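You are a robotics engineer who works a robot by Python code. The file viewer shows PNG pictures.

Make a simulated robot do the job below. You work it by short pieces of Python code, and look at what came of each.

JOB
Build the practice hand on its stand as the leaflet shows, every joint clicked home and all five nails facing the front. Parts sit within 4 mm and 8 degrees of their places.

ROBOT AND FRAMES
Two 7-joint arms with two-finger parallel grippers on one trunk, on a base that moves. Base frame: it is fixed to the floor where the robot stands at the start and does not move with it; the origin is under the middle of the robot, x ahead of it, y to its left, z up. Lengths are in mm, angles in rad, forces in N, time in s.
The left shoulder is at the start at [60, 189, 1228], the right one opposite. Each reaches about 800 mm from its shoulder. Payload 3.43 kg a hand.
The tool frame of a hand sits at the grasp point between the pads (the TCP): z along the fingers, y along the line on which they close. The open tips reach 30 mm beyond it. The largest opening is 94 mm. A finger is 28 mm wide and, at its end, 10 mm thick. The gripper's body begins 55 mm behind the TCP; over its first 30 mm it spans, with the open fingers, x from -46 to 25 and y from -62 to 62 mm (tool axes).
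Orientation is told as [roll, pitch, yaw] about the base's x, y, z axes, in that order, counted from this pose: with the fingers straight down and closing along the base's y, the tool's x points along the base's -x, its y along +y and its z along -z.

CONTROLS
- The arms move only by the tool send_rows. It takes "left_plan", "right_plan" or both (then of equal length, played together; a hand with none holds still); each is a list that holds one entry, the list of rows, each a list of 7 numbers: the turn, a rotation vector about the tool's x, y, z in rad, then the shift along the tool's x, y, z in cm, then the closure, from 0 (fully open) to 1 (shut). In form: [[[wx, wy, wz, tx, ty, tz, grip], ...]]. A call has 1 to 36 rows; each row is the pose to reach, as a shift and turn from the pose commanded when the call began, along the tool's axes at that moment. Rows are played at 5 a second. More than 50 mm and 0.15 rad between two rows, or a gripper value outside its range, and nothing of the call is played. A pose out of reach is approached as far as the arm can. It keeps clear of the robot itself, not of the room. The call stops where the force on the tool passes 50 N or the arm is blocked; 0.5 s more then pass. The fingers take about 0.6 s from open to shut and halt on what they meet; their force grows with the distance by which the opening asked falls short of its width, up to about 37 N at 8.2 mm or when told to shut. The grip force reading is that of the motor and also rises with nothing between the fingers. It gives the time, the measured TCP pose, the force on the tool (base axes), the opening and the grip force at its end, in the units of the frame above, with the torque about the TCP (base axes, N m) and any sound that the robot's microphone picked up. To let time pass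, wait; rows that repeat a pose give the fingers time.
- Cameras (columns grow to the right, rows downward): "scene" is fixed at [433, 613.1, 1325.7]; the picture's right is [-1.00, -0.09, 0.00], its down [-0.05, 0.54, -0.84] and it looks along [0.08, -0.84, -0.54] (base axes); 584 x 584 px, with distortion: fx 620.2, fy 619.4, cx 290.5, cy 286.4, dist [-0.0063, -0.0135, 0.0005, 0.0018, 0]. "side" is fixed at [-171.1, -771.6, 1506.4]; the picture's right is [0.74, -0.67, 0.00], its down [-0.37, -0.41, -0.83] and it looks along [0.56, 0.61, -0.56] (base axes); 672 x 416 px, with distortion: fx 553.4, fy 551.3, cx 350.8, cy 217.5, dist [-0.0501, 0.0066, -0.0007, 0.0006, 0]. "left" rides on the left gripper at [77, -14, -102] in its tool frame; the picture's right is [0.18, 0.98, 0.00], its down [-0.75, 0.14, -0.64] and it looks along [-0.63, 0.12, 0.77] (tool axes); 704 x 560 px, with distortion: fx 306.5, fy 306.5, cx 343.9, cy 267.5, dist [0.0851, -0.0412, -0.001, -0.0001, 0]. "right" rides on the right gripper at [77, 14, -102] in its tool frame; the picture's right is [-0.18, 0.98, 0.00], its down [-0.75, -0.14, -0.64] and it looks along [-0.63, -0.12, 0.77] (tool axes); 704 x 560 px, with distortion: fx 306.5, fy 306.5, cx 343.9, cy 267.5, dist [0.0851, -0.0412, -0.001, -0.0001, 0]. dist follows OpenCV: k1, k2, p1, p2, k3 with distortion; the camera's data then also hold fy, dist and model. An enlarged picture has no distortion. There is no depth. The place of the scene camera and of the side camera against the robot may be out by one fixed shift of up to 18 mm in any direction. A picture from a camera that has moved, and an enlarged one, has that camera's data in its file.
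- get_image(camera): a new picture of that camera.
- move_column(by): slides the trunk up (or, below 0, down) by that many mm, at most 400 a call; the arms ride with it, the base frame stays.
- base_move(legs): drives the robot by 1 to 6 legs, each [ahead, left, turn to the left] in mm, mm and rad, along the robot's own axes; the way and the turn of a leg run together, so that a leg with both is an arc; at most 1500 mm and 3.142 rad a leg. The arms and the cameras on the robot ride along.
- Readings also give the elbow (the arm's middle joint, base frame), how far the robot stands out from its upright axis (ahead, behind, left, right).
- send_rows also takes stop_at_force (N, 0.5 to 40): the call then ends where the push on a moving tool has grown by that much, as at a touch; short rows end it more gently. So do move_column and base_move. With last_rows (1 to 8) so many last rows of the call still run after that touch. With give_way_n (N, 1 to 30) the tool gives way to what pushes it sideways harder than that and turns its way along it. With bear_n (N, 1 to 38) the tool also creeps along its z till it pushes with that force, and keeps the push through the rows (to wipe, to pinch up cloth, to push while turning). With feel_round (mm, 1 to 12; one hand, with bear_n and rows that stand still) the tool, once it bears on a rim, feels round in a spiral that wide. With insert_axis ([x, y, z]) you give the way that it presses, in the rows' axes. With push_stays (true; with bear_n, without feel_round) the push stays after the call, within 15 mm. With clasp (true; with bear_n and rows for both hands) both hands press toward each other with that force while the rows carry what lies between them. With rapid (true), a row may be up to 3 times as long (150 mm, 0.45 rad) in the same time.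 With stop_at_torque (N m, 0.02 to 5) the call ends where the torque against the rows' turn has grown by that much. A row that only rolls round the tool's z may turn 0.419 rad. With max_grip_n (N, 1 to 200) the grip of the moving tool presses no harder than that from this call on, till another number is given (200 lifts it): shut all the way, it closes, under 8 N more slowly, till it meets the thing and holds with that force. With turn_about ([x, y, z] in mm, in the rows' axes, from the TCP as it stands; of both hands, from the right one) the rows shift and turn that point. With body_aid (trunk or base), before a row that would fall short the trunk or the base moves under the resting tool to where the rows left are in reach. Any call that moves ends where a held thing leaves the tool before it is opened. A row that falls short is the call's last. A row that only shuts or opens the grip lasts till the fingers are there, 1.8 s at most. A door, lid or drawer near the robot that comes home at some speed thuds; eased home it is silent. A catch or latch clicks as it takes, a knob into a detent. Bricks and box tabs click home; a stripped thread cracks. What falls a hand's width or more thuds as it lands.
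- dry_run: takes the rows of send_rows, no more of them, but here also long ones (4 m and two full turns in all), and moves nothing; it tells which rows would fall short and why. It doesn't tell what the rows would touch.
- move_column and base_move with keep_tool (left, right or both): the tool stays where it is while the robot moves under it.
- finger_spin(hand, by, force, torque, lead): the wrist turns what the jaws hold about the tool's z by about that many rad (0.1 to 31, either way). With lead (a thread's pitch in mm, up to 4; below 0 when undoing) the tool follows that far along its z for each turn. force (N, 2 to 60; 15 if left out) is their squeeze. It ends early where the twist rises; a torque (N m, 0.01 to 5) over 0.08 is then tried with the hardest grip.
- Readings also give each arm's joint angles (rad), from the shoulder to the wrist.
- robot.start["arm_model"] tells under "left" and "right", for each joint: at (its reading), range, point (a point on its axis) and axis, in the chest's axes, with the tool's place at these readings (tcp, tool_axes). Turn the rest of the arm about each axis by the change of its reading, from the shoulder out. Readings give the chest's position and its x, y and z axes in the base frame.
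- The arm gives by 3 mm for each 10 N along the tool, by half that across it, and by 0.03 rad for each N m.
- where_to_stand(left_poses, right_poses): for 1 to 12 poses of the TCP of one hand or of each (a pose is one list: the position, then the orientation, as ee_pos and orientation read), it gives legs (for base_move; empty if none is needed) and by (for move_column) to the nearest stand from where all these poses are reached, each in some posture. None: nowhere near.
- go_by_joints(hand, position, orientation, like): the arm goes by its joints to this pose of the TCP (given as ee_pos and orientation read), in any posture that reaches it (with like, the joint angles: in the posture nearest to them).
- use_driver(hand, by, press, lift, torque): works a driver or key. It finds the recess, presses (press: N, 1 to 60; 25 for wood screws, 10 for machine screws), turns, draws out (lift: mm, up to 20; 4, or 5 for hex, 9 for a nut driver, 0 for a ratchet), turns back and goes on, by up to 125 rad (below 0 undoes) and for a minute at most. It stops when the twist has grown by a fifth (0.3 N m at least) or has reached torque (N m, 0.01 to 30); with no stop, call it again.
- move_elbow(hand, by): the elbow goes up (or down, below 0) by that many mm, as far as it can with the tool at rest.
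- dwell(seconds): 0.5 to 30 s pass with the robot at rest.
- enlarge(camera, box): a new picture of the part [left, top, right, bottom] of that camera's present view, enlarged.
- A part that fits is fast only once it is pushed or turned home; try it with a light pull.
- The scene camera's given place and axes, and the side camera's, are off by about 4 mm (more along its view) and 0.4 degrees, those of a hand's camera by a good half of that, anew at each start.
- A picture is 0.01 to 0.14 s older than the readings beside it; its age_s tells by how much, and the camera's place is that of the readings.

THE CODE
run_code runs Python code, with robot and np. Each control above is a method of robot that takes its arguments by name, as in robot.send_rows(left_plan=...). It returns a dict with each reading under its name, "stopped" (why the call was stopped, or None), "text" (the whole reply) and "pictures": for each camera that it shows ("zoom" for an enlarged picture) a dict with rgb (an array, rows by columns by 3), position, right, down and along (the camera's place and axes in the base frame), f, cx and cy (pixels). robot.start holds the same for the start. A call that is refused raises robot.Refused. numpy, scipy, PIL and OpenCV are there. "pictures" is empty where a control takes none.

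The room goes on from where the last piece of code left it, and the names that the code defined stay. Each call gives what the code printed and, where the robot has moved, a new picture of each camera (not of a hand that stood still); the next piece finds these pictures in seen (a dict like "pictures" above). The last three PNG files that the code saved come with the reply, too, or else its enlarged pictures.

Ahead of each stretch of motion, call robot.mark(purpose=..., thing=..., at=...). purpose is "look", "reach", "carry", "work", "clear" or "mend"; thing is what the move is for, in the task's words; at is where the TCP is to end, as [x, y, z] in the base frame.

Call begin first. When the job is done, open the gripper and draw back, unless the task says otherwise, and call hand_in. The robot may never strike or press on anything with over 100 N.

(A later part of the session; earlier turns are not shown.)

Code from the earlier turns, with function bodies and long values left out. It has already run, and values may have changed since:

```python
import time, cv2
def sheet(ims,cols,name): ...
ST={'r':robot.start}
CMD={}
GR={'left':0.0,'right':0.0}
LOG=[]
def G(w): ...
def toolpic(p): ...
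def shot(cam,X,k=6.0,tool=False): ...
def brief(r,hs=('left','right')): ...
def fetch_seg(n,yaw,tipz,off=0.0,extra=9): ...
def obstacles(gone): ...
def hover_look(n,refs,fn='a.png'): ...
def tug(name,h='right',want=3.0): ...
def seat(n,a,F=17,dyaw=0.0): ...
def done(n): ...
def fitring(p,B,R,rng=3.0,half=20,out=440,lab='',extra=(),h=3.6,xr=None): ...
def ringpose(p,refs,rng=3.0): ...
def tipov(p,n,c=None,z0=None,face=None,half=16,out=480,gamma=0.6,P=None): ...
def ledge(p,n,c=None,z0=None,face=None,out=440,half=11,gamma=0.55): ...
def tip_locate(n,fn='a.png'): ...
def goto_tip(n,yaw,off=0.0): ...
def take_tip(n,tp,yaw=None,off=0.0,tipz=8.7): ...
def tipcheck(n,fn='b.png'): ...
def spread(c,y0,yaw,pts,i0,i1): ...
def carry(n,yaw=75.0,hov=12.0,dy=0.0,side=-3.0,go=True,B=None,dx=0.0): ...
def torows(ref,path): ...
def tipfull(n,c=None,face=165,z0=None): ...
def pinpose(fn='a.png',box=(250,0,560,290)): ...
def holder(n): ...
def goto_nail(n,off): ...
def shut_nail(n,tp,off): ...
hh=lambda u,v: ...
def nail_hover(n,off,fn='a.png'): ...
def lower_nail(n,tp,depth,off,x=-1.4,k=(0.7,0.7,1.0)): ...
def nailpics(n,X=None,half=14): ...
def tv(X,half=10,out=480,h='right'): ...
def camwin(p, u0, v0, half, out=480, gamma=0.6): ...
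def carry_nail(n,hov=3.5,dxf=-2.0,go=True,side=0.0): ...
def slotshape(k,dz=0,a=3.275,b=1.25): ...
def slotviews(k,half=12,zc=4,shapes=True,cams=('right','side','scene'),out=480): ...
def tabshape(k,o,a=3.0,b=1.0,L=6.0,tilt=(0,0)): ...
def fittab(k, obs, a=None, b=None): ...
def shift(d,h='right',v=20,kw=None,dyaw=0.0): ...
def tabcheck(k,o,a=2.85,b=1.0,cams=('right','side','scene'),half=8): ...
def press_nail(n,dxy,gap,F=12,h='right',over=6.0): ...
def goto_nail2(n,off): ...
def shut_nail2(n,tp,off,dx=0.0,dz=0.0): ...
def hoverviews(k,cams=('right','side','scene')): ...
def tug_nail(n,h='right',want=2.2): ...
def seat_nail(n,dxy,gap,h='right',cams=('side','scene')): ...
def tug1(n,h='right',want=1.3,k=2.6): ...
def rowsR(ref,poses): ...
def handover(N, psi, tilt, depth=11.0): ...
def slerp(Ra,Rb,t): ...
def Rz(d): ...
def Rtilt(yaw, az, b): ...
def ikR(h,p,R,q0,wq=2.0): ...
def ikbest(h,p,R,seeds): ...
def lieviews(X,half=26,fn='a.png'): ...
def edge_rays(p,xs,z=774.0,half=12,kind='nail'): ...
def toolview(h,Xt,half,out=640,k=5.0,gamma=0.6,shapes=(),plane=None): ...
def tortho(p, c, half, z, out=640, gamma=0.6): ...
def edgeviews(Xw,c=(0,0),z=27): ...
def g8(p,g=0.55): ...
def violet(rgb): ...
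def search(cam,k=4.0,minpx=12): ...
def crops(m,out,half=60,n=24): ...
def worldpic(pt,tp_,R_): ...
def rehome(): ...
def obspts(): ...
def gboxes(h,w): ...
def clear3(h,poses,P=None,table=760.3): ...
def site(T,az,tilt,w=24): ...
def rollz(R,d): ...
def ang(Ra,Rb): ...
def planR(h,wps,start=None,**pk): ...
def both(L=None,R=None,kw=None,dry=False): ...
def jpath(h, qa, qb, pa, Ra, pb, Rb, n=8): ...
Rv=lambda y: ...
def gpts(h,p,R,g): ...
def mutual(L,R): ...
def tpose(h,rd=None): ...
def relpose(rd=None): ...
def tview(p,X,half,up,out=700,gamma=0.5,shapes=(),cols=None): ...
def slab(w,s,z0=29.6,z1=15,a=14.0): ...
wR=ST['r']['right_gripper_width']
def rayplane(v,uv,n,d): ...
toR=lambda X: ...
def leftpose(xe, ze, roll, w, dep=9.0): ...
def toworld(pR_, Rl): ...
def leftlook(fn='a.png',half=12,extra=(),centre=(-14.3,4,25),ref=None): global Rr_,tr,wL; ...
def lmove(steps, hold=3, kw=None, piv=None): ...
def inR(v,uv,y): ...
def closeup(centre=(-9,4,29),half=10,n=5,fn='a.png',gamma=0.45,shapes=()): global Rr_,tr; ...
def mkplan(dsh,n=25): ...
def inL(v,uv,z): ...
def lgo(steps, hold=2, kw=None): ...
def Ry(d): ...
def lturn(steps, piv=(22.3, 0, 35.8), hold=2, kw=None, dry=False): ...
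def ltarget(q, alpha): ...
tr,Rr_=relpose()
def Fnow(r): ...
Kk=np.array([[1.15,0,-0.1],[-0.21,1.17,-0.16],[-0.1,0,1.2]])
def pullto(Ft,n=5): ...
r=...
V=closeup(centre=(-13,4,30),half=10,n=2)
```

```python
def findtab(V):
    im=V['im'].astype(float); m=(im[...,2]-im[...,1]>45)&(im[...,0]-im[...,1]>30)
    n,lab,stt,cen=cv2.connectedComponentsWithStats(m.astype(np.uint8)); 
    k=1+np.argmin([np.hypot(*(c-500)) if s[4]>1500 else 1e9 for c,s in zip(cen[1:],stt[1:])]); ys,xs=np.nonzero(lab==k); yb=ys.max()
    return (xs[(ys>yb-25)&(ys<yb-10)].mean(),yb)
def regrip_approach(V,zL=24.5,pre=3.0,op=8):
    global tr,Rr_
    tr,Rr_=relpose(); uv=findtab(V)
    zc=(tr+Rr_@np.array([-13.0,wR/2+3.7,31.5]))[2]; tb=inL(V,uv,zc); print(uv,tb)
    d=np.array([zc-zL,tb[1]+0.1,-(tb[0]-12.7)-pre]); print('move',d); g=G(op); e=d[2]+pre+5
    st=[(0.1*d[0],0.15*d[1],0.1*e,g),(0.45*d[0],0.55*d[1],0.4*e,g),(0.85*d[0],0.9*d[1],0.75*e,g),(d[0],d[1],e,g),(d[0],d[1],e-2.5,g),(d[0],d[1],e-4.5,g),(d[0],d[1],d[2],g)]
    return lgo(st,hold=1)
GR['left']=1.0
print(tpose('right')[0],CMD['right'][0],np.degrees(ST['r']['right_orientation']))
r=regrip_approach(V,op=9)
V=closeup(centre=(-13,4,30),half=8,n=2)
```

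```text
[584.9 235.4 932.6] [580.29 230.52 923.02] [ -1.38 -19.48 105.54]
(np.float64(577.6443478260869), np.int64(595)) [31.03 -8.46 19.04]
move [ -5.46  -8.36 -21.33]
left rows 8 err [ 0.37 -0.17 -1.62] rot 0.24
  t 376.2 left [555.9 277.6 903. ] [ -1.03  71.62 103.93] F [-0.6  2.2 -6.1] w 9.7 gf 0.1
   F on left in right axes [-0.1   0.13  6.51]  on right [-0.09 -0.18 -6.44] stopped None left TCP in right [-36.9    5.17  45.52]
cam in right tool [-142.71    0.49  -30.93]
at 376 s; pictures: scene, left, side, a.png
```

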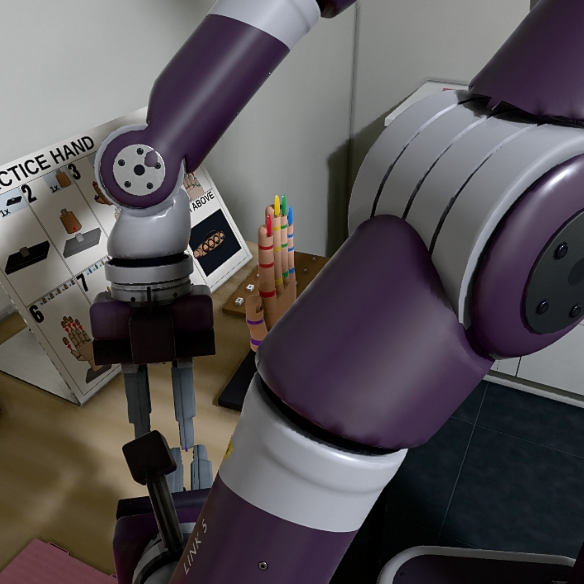

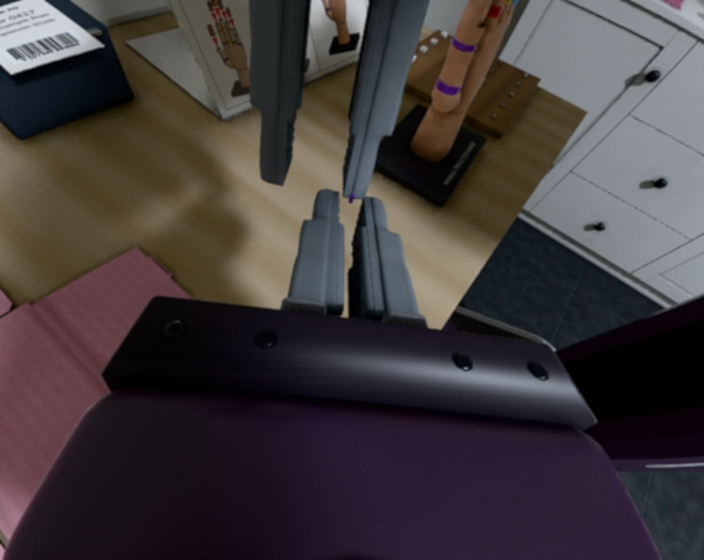

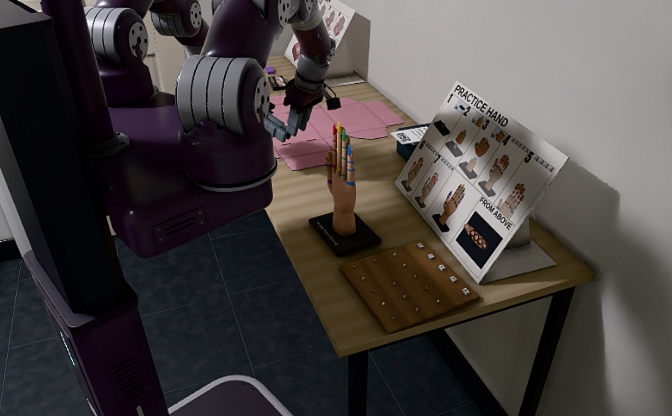

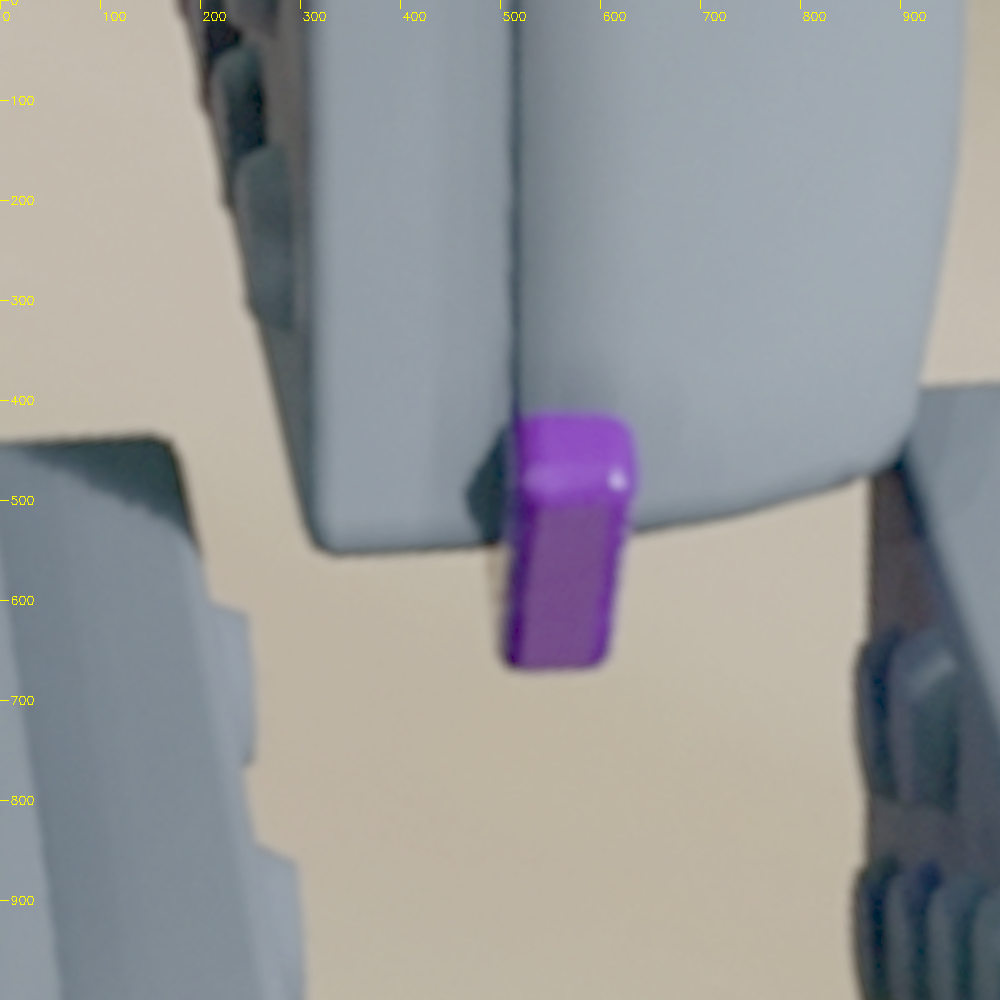

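```python
r=lgo([(0,-0.3,0.3),(0,-0.3,0.3,1.0)],hold=2,kw=dict(max_grip_n=200))
V0=closeup(centre=(-13,4,30),half=8,n=2,fn='b.png')
if r['left_gripper_width']>0.15:
    r,e=pullto((30,0,9),n=14)
    V=closeup(centre=(-13,4,30),half=8,n=2)
```

```text
left rows 4 err [ 0.3  -0.25 -1.23] rot 0.54
  t 377.2 left [556.1 277.7 903.1] [ -0.97  71.33 104.11] F [0.3 1.7 1.3] w 0.5 gf 37.1
   F on left in right axes [-1.9  -0.76 -0.68]  on right [-0.34 -0.22 -6.88] stopped None left TCP in right [-36.91   5.07  45.42]
cam in right tool [-142.36    0.52  -31.55]
left rows 16 err [ 1.28 -0.34 -0.56] rot 0.24
  t 380.8 left [556.3 256.  883.3] [ -0.74  72.02 104.16] F [-0.1 -0.2 -0.7] w 0.0 gf 28.8
  | stopped in row 16 (left hand): the held thing left the tool; the commanded pose is now the measured one
   F on left in right axes [0.38 0.17 0.61]  on right [ 0.38 -0.7  -0.43] stopped stopped in row 16 (left hand): the held thing left the tool; the commanded pose is now the measured one left TCP in right [-11.35  11.17  54.1 ]
   wanted (30, 0, 9) got [-0.79  0.14 -0.65] moved [26.43  6.34 12.17]
cam in right tool [-116.43    5.48  -23.13]
at 381 s; pictures: scene, left, side, b.png, a.png
```

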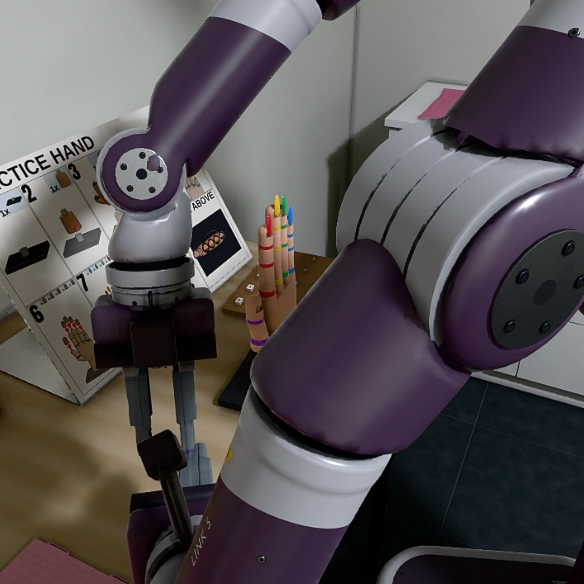

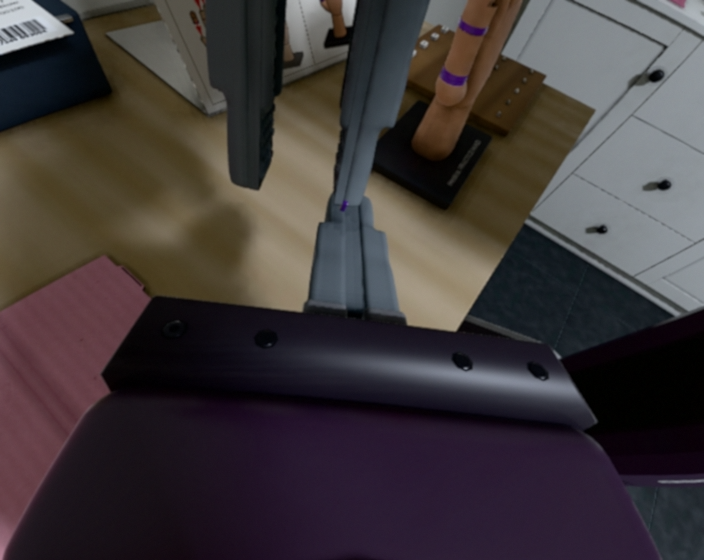

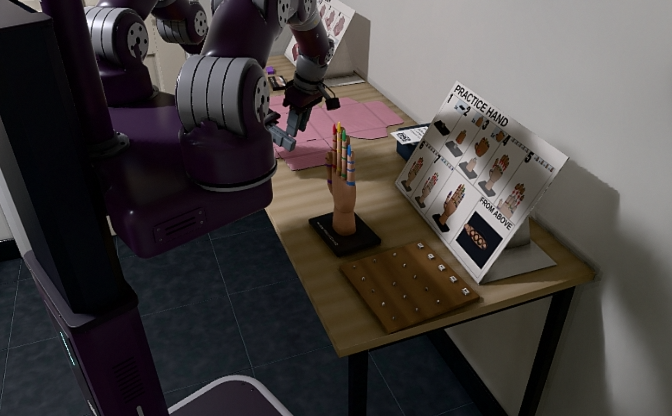

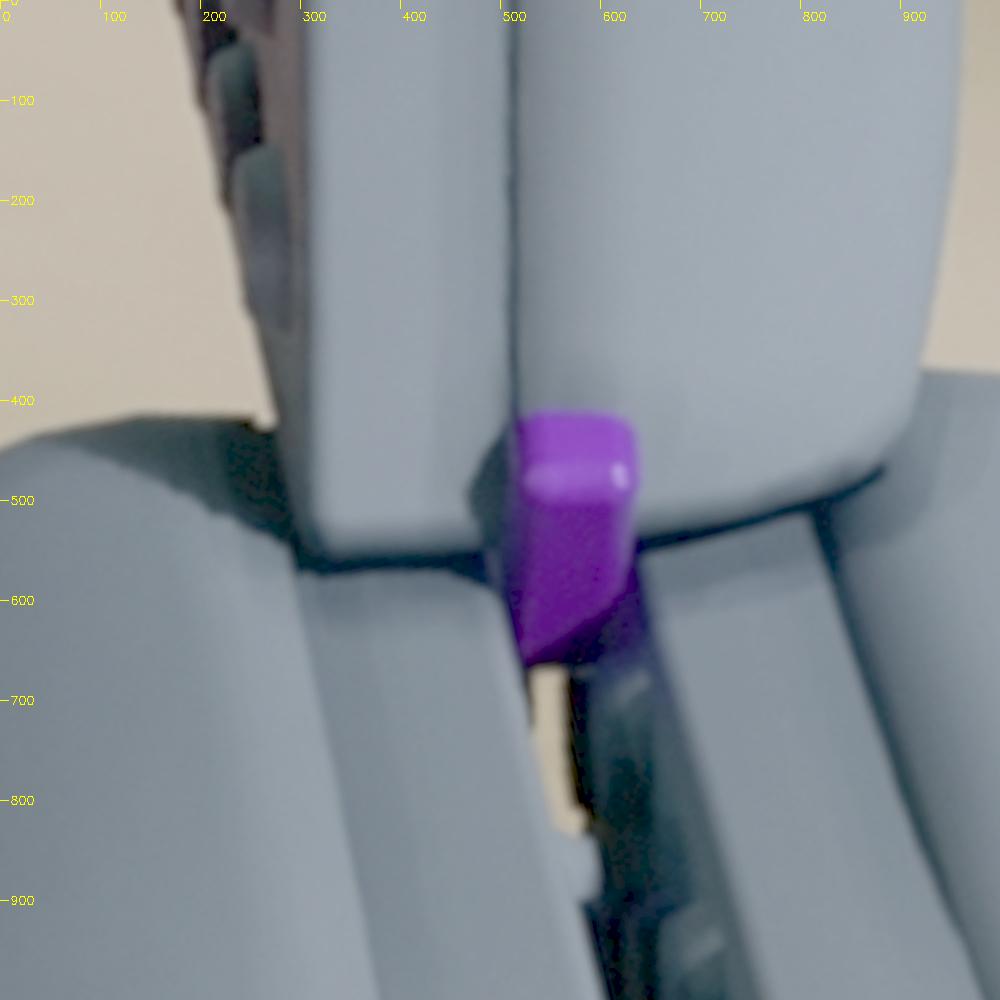

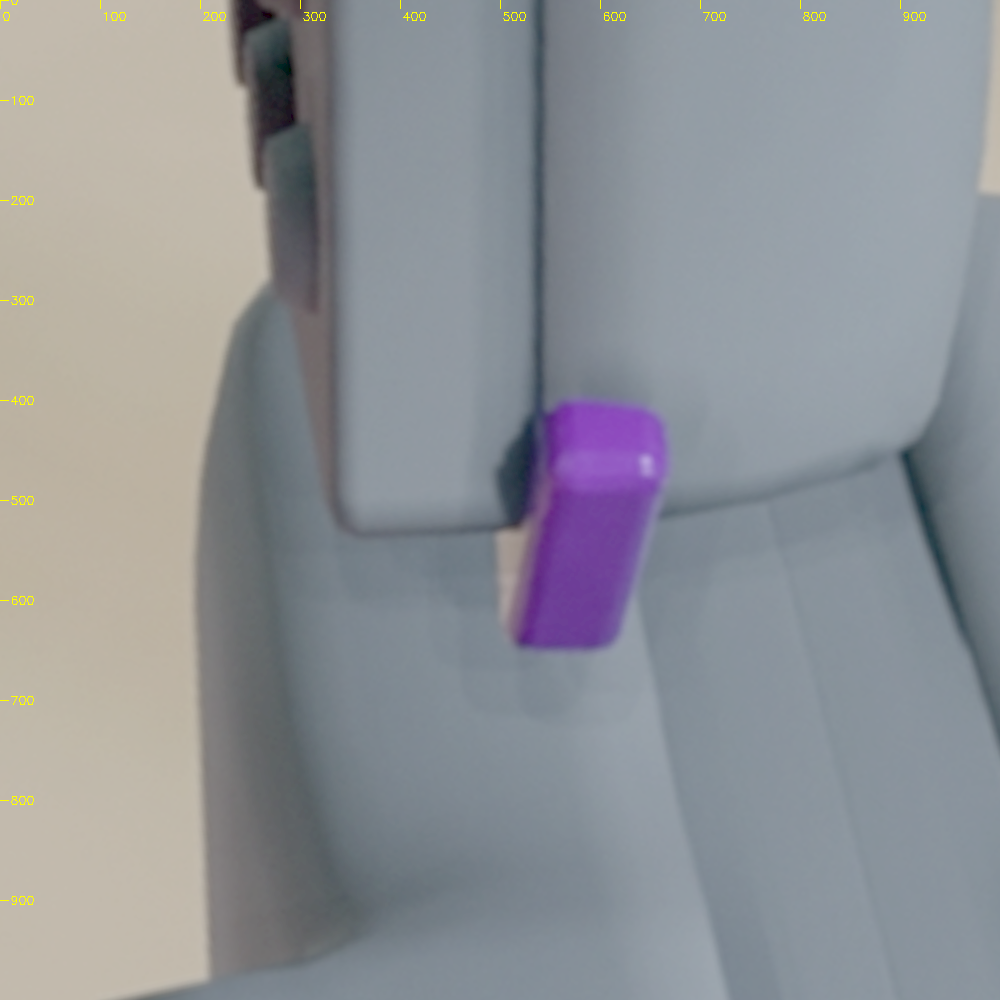

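```python
for rd in LOG[-15:]:
    pl,Rl=tpose('left',rd); pr,Rr=tpose('right',rd)
    X=pr+Rr@np.array([-13.2,wR/2+4,31])
    out=[]
    for h,p in(('left',pl),('right',pr)):
        F=np.array(rd[h+'_wrist_force']); T=np.array(rd[h+'_torque'])*1000
        out+= [Rr.T@F,Rr.T@(T-np.cross(X-p,F))]
    print(rd['time'],'FL',out[0],'TL',out[1].round(0),'| FR',out[2],'TR',out[3].round(0),rd['left_gripper_width'],rd['left_finger_force'],rd['right_gripper_width'],rd['right_finger_force'],str(rd['stopped'])[:18])
print(LOG[-1]['text'][:600])
print([k for k in robot.start]); 
```

```text
356.4 FL [-0.97 -0.04  0.03] TL [ -2. -40.  16.] | FR [ 0.32 -0.63 -0.22] TR [-23.  -7. -22.] 0.1 28.8 25.1 0.0 stopped in row 9 (
357.9 FL [0.88 0.02 0.  ] TL [39. 27. -6.] | FR [-0.51 -0.61  0.83] TR [-27.  13.  35.] 10.0 0.0 25.1 0.1 None
359.4 FL [-1.17 -0.89  3.31] TL [ 32. -40.  -7.] | FR [ 0.55 -0.14 -5.21] TR [-30.  25. -16.] 10.1 0.1 25.2 0.3 None
360.7 FL [-1.25  0.49 -0.93] TL [ 31. -79.  -2.] | FR [ 0.41 -0.38 -2.8 ] TR [-25.  23. -41.] 0.9 18.7 25.0 0.0 None
363.1 FL [-0.08 -1.12 -0.49] TL [-14. -11.  33.] | FR [ 0.35  0.64 -0.35] TR [ 22. -18.  26.] 0.0 7.3 25.3 0.1 stopped in row 10 
364.6 FL [0.29 0.52 3.61] TL [ 14. -11.   1.] | FR [-0.43  0.5  -3.79] TR [ -0.  35. -25.] 7.8 0.0 25.3 0.0 None
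365.7 FL [-0.22 -1.29 -0.12] TL [   9. -125.   71.] | FR [-0.6  -0.52 -4.46] TR [-46.  34. -64.] 0.8 37.1 25.4 0.3 None
367.8 FL [-12.2    1.91  -1.65] TL [18. 42. 41.] | FR [12.69 -2.29  0.22] TR [-42. -62. -17.] 0.8 37.2 24.9 0.0 None
369.5 FL [-20.44   1.53  -3.49] TL [22. 32. 15.] | FR [19.67 -1.14  3.84] TR [ -2. -28. -26.] 0.8 37.4 24.9 0.1 None
371.2 FL [-20.35  -0.73 -10.91] TL [ 18.  93. -11.] | FR [21.6   0.34 11.03] TR [  9. -82. -23.] 0.8 36.9 25.4 0.1 None
372.7 FL [-11.31   1.84 -17.97] TL [ 24. -13.   0.] | FR [12.12 -2.04 17.92] TR [ 26. -32.  -7.] 0.8 37.3 25.0 0.0 None
374.5 FL [ 0.1  -0.23  0.71] TL [ 2. 13. -3.] | FR [-0.41  0.48  0.45] TR [14. 19. -3.] 0.0 29.0 25.3 0.0 stopped in row 7 (
376.2 FL [-0.1   0.13  6.51] TL [ 50. -13.  17.] | FR [-0.09 -0.18 -6.44] TR [-24.  77. -23.] 9.7 0.1 25.3 0.0 None
377.2 FL [-1.9  -0.76 -0.68] TL [  59. -166.   26.] | FR [-0.34 -0.22 -6.88] TR [-26.  59. -45.] 0.5 37.1 25.4 0.2 None
380.8 FL [0.38 0.17 0.61] TL [10. -1. 16.] | FR [ 0.38 -0.7  -0.43] TR [ 2.  7. 23.] 0.0 28.8 25.3 0.1 stopped in row 16 
time: 380.8
left_ee_pos: [556.3, 256.0, 883.3]
left_orientation: [-0.013, 1.257, 1.818]
left_wrist_force: [-0.1, -0.2, -0.7]
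left_mean force: [0.2, -0.12, -0.98]
left_torque: [0.01, 0.0, -0.02]
left_gripper_width: 0.0
left_finger_force: 28.8
left_joint angles: [0.574, 0.988, 1.19, 0.546, -1.981, -1.405, -2.747]
left_elbow: [388.2, 369.4, 1178.9]
right_ee_pos: [585.5, 234.8, 931.4]
right_orientation: [-0.025, -0.328, 1.847]
right_wrist_force: [0.8, -0.3, 0.3]
right_mean force: [-0.4, 0.83, 0.75]
right_torque: [-0.01, -0.01, -0.03]
right_gripper_width: 25.3
right_finger_force: 0.1
right_joint an
['stopped', 'text', 'time', 'left_ee_pos', 'left_orientation', 'left_wrist_force', 'left_torque', 'left_gripper_width', 'left_finger_force', 'left_joint angles', 'left_elbow', 'right_ee_pos', 'right_orientation', 'right_wrist_force', 'right_torque', 'right_gripper_width', 'right_finger_force', 'right_joint angles', 'right_elbow', 'trunk travel left (down, up)', 'robot x, y, heading', 'stands out', 'chest position', 'chest axes', 'pictures', 'arm_model']
at 381 s; pictures: none, as the robot has not moved
```

```python
GR['left']=1.0
def regrip_approach(V,zL=24.5,pre=1.5,op=9):
    global tr,Rr_
    tr,Rr_=relpose(); uv=findtab(V)
    zc=(tr+Rr_@np.array([-13.0,wR/2+3.7,31.5]))[2]; tb=inL(V,uv,zc); print(uv,tb)
    d=np.array([zc-zL,tb[1]+0.1,-(tb[0]-12.7)-pre]); print('move',d); g=G(op); e=min(0,d[2]+pre+5)
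    st=[(0.1*d[0],0.15*d[1],0.05*e,g),(0.45*d[0],0.55*d[1],0.3*e,g),(0.85*d[0],0.9*d[1],0.7*e,g),(d[0],d[1],e,g),(d[0],d[1],(e+d[2])/2,g),(d[0],d[1],d[2],g)]
    return lgo(st,hold=1)
r=regrip_approach(V,zL=25)
V=closeup(centre=(-13,4,30),half=8,n=2)
```

```text
(np.float64(563.9829325058184), np.int64(645)) [21.52 -5.77 -1.42]
move [-26.42  -5.67 -10.32]
left rows 7 err [-1.26  0.46 -1.44] rot 0.21
  t 382.2 left [555.  278.5 900.6] [ -0.4   71.85 104.45] F [ 0.   0.6 -3.2] w 10.0 gf 0.2
   F on left in right axes [ 0.49 -0.08  3.22]  on right [-0.59 -0.28 -2.86] stopped None left TCP in right [-35.68   5.87  46.45]
cam in right tool [-140.65   -0.07  -30.86]
at 382 s; pictures: scene, left, side, a.png
```

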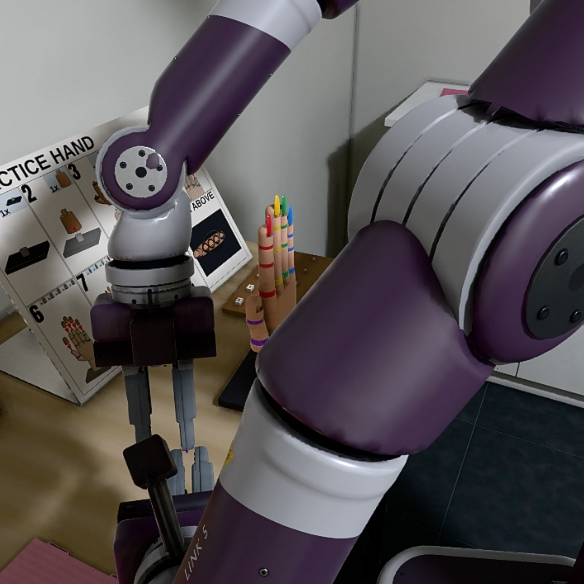

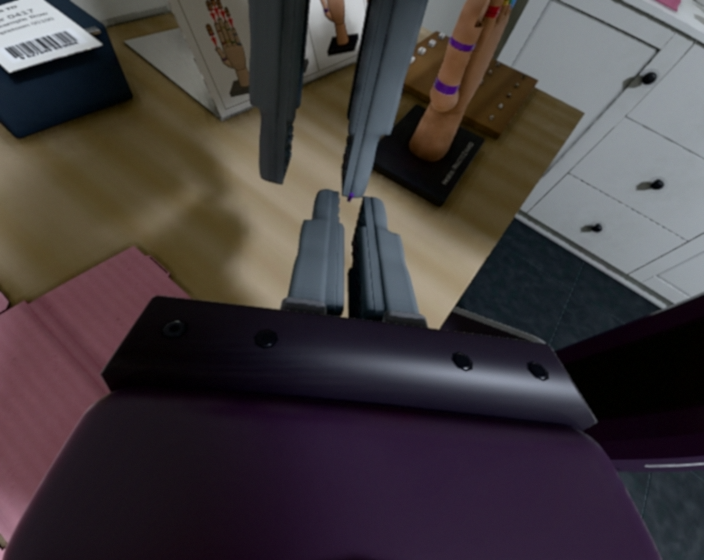

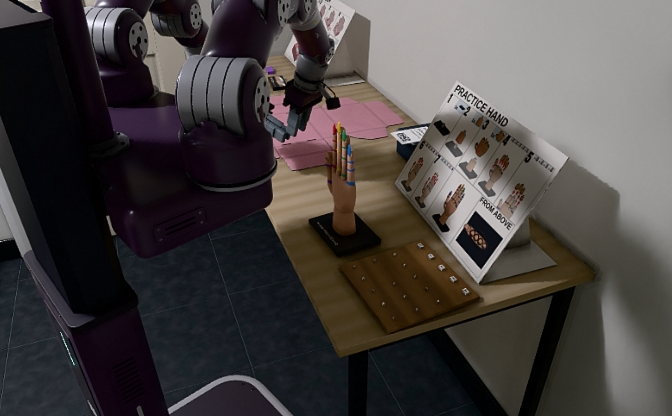

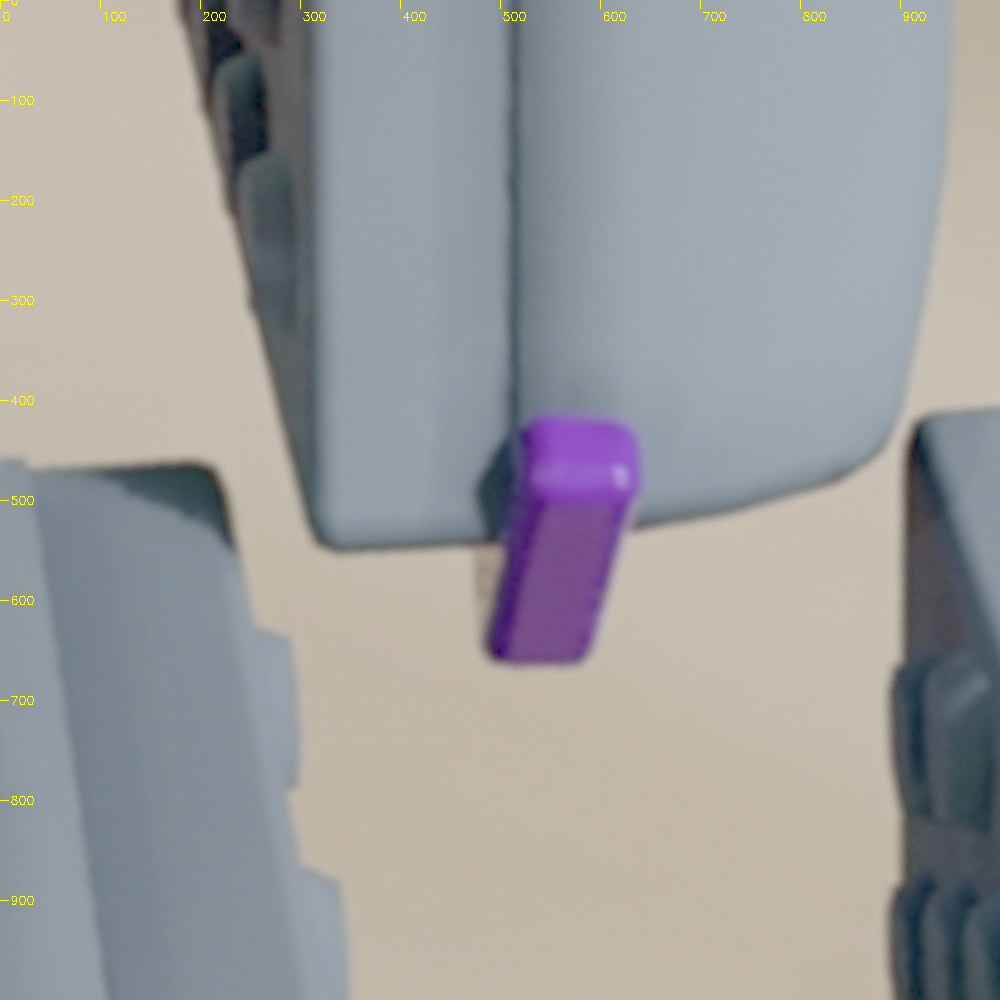

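```python
Kk=np.array([[1.15,-0.2,-0.1],[-0.2,1.17,-0.16],[-0.1,-0.16,1.2]])
def snapv(half=6,centre=(-13,4,30)):
    global tr,Rr_
    tr,Rr_=relpose(); Tl=tr+Rr_@(np.array(centre)+[0,wR/2,0]); P=toolpic(shot('left',Tl,k=6,tool=True))
    return tview(P,np.array([14.0,0,23.5]),half,np.array([1.0,0,0]),out=500,gamma=0.45)
r=lgo([(0,-0.9,0.0),(0,-0.9,0.0,1.0)],hold=2,kw=dict(max_grip_n=200))
VS=[snapv()]
if r['left_gripper_width']>0.15:
    for Ft,n in[((11,0,9),6),((11,12,9),4),((11,-12,9),6),((11,12,9),6),((11,0,9),4)]:
        r,e=pullto(Ft,n=n); VS.append(snapv()); print('right w',r['right_gripper_width'])
        if r['stopped']: break
sheet(VS,3,'a.png')
```

```text
left rows 4 err [-0.33  1.13  0.46] rot 0.31
  t 383.3 left [556.8 279.4 902.5] [ -0.34  71.73 104.51] F [-0.4  0.6  0.1] w 0.4 gf 37.2
   F on left in right axes [-0.68  0.22  0.12]  on right [ 0.03 -0.75 -4.01] stopped None left TCP in right [-36.63   4.06  45.16]
left rows 8 err [0.46 3.87 6.41] rot 0.86
  t 385.3 left [555.7 275.1 894.8] [ -1.03  72.88 103.88] F [-5.6  7.1 13.7] w 0.5 gf 36.7
   F on left in right axes [-12.17   3.17 -10.55]  on right [11.7  -2.07 10.78] stopped None left TCP in right [-37.03   4.58  42.63]
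   wanted (11, 0, 9) got [11.85 -1.57  9.83] moved [10.6   3.65 10.66]
right w 25.0
left rows 6 err [3.87 5.44 5.36] rot 1.43
  t 387.1 left [547.8 272.6 892.3] [ -1.72  72.71 104.45] F [10.1 10.8 10.9] w 0.6 gf 36.5
   F on left in right axes [-10.45 -12.84  -7.96]  on right [ 9.85 12.79  7.73] stopped None left TCP in right [-38.05   5.81  45.05]
   wanted (11, 12, 9) got [10.45 12.28  8.32] moved [ 1.44 11.98  1.03]
right w 25.4
left rows 8 err [-3.47  1.28  4.3 ] rot 1.08
  t 388.8 left [560.8 276.4 894.9] [ -1.26  72.82 102.96] F [-12.6   4.2  12.8] w 0.5 gf 37.3
   F on left in right axes [-11.05  10.61 -10.27]  on right [ 12.   -10.32   9.42] stopped None left TCP in right [-36.8    3.2   44.31]
   wanted (11, -12, 9) got [ 10.73 -10.5    9.53] moved [ -3.53 -21.71  -2.62]
right w 22.4
left rows 8 err [4.06 4.29 6.79] rot 1.18
  t 390.5 left [549.5 271.4 893.6] [ -2.41  72.59 103.48] F [ 6.8 13.1 11. ] w 0.8 gf 37.0
   F on left in right axes [-13.53 -10.2   -7.19]  on right [13.34 10.85  7.56] stopped None left TCP in right [-37.25   5.13  42.93]
   wanted (11, 12, 9) got [13.13 10.92  7.64] moved [ 3.98 20.27  2.59]
right w 25.4
left rows 6 err [0.02 1.76 5.78] rot 0.75
  t 391.8 left [554.3 274.6 894.3] [ -1.72  72.71 103.19] F [-2.1  5.5 12.1] w 0.7 gf 36.9
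   F on left in right axes [-9.28  0.32 -9.74]  on right [ 9.33  1.65 10.  ] stopped None left TCP in right [-37.38   3.62  44.11]
   wanted (11, 0, 9) got [ 9.53  0.93 10.45] moved [ -3.64 -10.02  -0.5 ]
right w 24.1
at 392 s; pictures: scene, right, left, side, a.png
```

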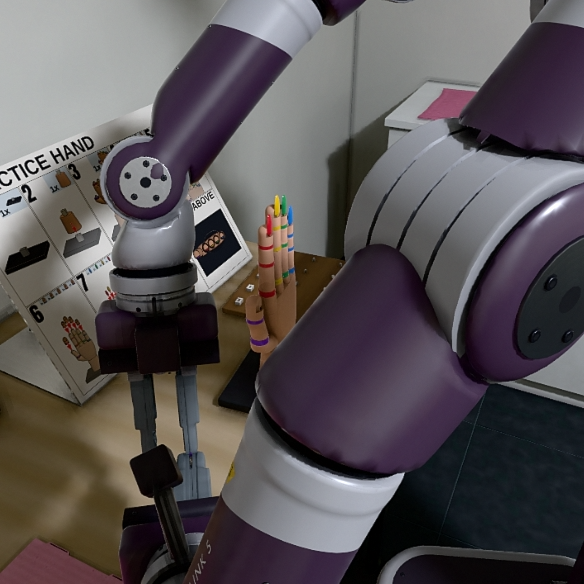

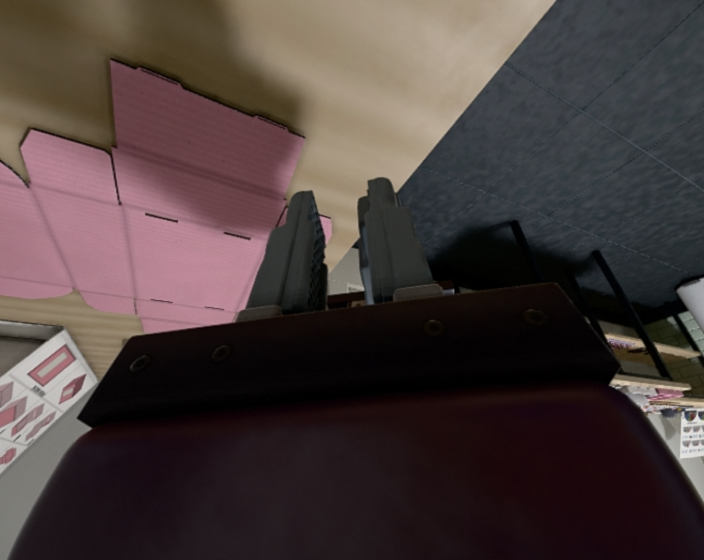

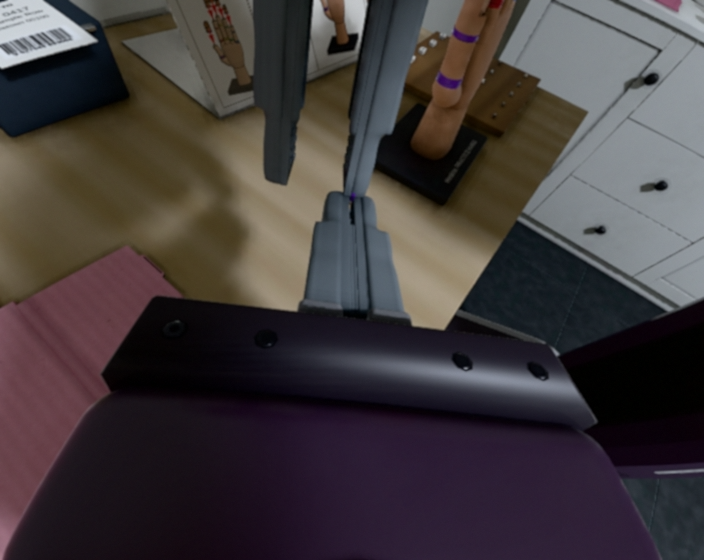

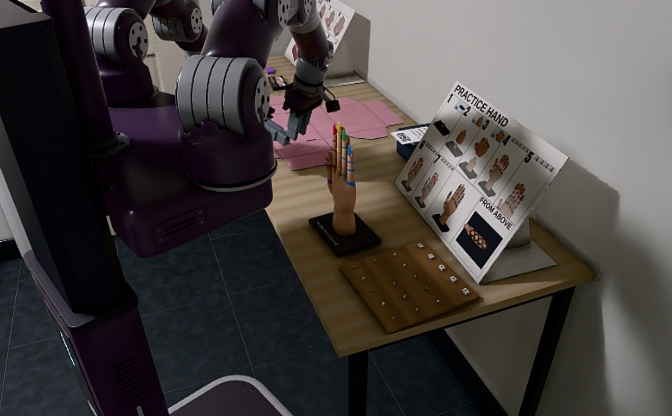

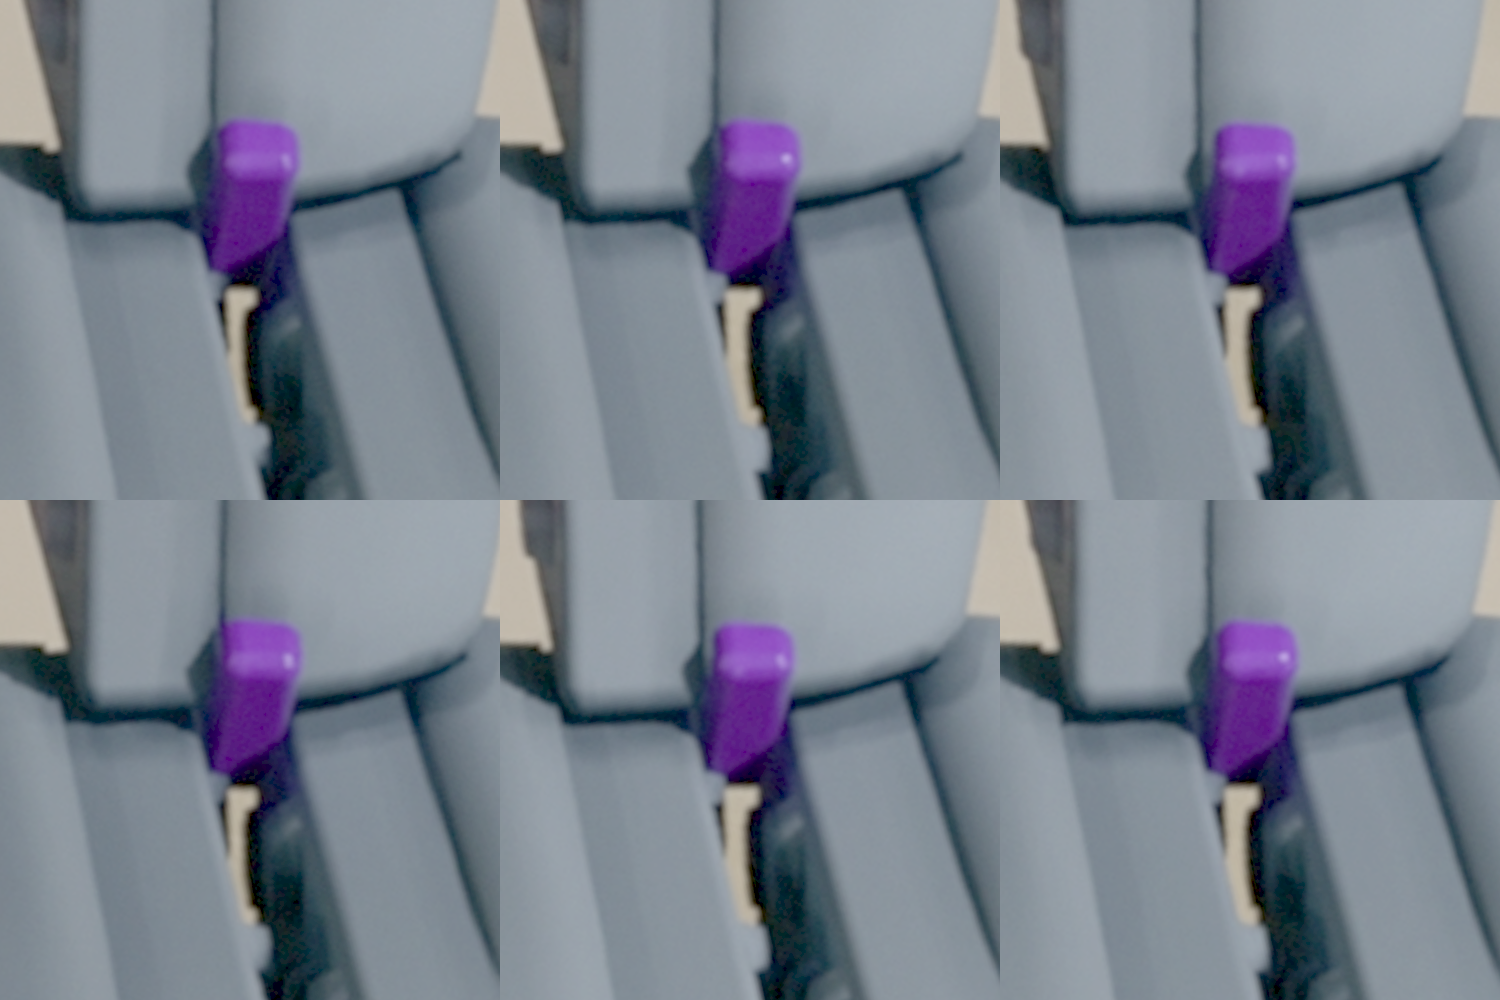

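```python
VS=[snapv()]
for Ft,n in[((14,-26,11),7),((14,24,11),8),((14,-27,11),8),((14,24,11),8),((14,0,11),5)]:
    r,e=pullto(Ft,n=n); VS.append(snapv()); print('right w',r['right_gripper_width'])
    if r['stopped']: break
sheet(VS,3,'a.png')
```

```text
left rows 9 err [-8.47  0.39  2.49] rot 2.24
  t 393.7 left [568.6 278.8 893.7] [ -0.69  73.22 102.33] F [-28.9   0.5  17.6] w 0.7 gf 37.0
   F on left in right axes [-13.2   26.79 -15.91]  on right [ 13.24 -26.42  13.76] stopped None left TCP in right [-36.85   1.81  46.71]
   wanted (14, -26, 11) got [ 13.5  -26.37  14.99] moved [ -0.43 -23.46  -2.71]
right w 20.4
left rows 10 err [7.29 9.17 5.89] rot 1.94
  t 396.1 left [542.7 269.3 891. ] [ -2.92  72.36 103.88] F [18.7 18.6 10.7] w 0.8 gf 37.2
   F on left in right axes [-15.03 -23.2   -6.78]  on right [15.18 21.96  7.03] stopped None left TCP in right [-37.12   6.79  44.56]
   wanted (14, 24, 11) got [14.75 22.39  5.81] moved [ 8.55 44.98  3.39]
right w 27.0
left rows 10 err [-7.81  0.32  4.67] rot 2.08
  t 398.2 left [568.2 278.8 894.8] [ -0.63  73.28 102.62] F [-26.8   0.9  17.1] w 0.7 gf 37.0
   F on left in right axes [-12.92  24.68 -15.35]  on right [ 11.59 -25.32  14.45] stopped None left TCP in right [-37.65   2.78  45.38]
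   wanted (14, -27, 11) got [ 11.89 -25.34  14.83] moved [ -8.5  -43.97  -2.25]
right w 21.0
left rows 10 err [ 7.14 10.37  7.08] rot 2.06
  t 400.5 left [542.4 269.6 890.5] [ -3.04  72.42 103.88] F [19.7 18.8 11.1] w 0.8 gf 36.9
   F on left in right axes [-15.15 -24.16  -7.18]  on right [14.27 23.99  7.35] stopped None left TCP in right [-38.94   6.19  43.98]
   wanted (14, 24, 11) got [14.87 23.84  7.56] moved [ 9.86 44.34  3.55]
right w 27.7
left rows 7 err [-1.07  5.54  5.24] rot 0.93
  t 402.0 left [553.6 274.2 890.5] [ -1.95  72.82 103.3 ] F [-3.  10.8 15.6] w 0.7 gf 36.9
   F on left in right axes [-15.4   -0.39 -11.48]  on right [15.17  0.   10.09] stopped None left TCP in right [-38.36   4.57  46.61]
   wanted (14, 0, 11) got [15.54  0.42 10.51] moved [ -4.47 -21.18  -0.33]
right w 24.3
at 402 s; pictures: scene, side, a.png
```

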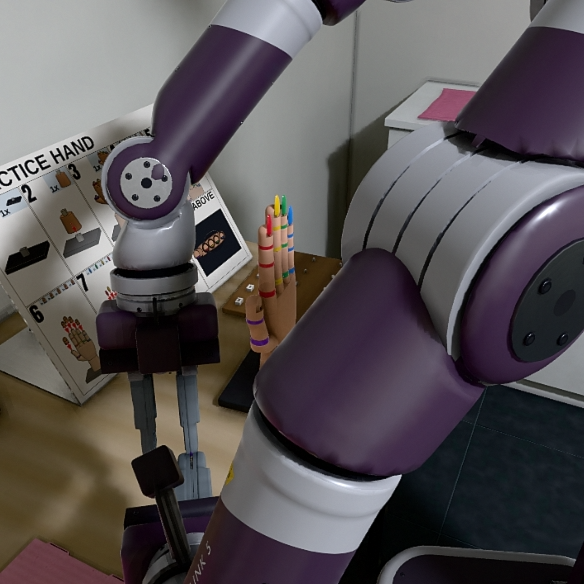

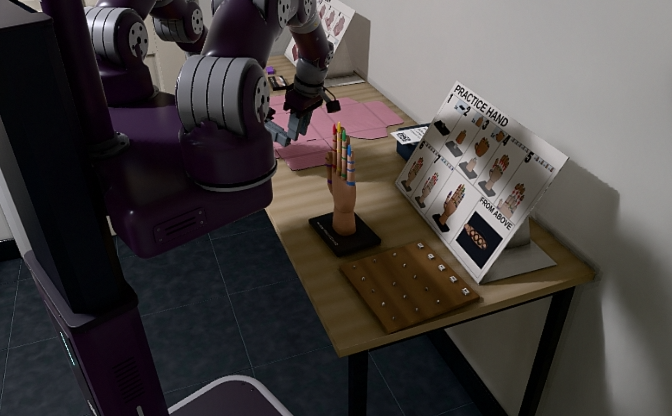

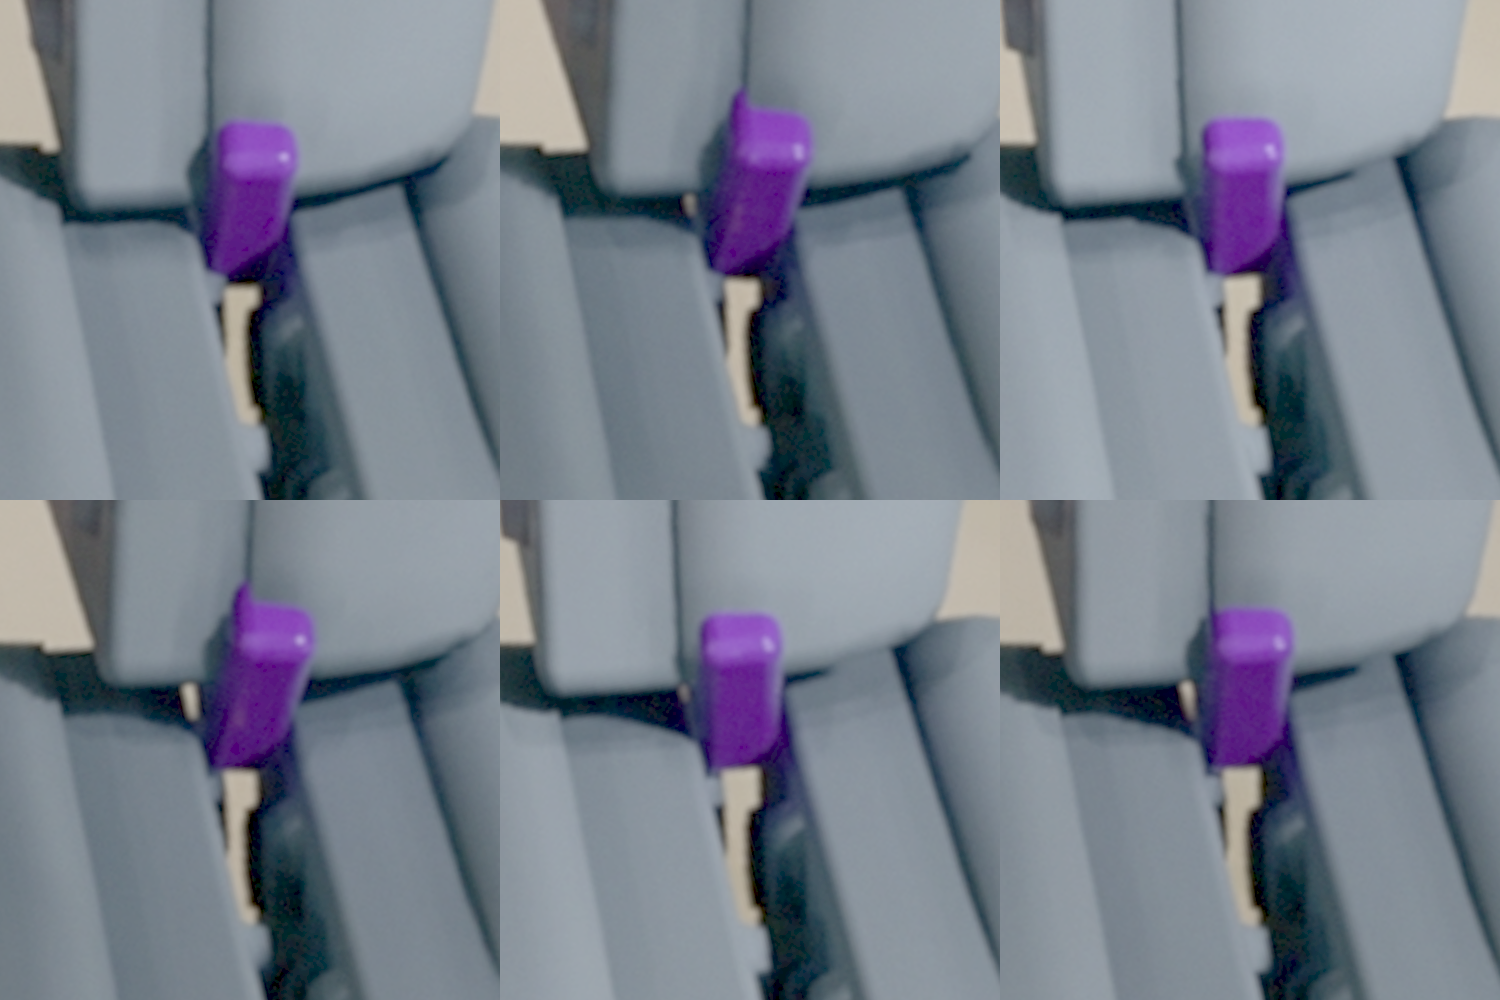

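```python
VS=[snapv()]
for Ft,n in[((0,0,9),4),((-8,0,9),3),((-13,0,11),3),((-17,0,13),3)]:
    r,e=pullto(Ft,n=n); VS.append(snapv())
    if r['stopped'] or e>4.5: break
sheet(VS,3,'a.png')
```

```text
left rows 6 err [ 1.37 -2.33  2.73] rot 0.61
  t 403.3 left [555.9 279.2 895.6] [ -1.32  72.59 103.71] F [ 0.4 -6.1 10.7] w 0.7 gf 36.6
   F on left in right axes [  2.24   0.86 -12.09]  on right [-2.49 -1.38 10.92] stopped None left TCP in right [-36.66   3.26  45.35]
   wanted (0, 0, 9) got [-2.53 -0.78 11.14] moved [-14.32  -3.2   -2.88]
left rows 5 err [ 2.01 -3.59  1.88] rot 0.24
  t 404.4 left [556.  281.9 898.6] [ -0.74  72.19 103.99] F [  4.1 -11.9   4.4] w 0.7 gf 37.2
   F on left in right axes [10.41 -0.99 -8.27]  on right [-10.48   1.1    7.87] stopped None left TCP in right [-35.6    3.78  45.95]
   wanted (-8, 0, 9) got [-10.19   0.95   8.91] moved [-5.04 -0.5  -2.27]
left rows 5 err [ 0.63 -3.09  2.03] rot 0.11
  t 405.5 left [554.9 285.4 898.3] [ -0.74  72.14 104.16] F [  4.  -15.6   6.4] w 0.7 gf 36.7
   F on left in right axes [ 13.02  -0.02 -11.43]  on right [-12.87   1.03  10.82] stopped None left TCP in right [-38.57   3.57  47.53]
   wanted (-13, 0, 11) got [-13.21   0.6   10.62] moved [-2.5  -1.05  1.39]
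left rows 5 err [ 0.44 -6.34  2.19] rot 0.26
  t 406.6 left [554.6 285.9 898.1] [ -0.63  72.25 104.16] F [  4.9 -20.9   7.2] w 0.7 gf 36.9
   F on left in right axes [ 17.77   0.37 -14.03]  on right [-17.15  -0.23  12.53] stopped None left TCP in right [-37.61   4.57  46.5 ]
   wanted (-17, 0, 13) got [-17.22   0.04  13.88] moved [-3.3  -0.86  1.59]
at 407 s; pictures: scene, right, left, side, a.png
```

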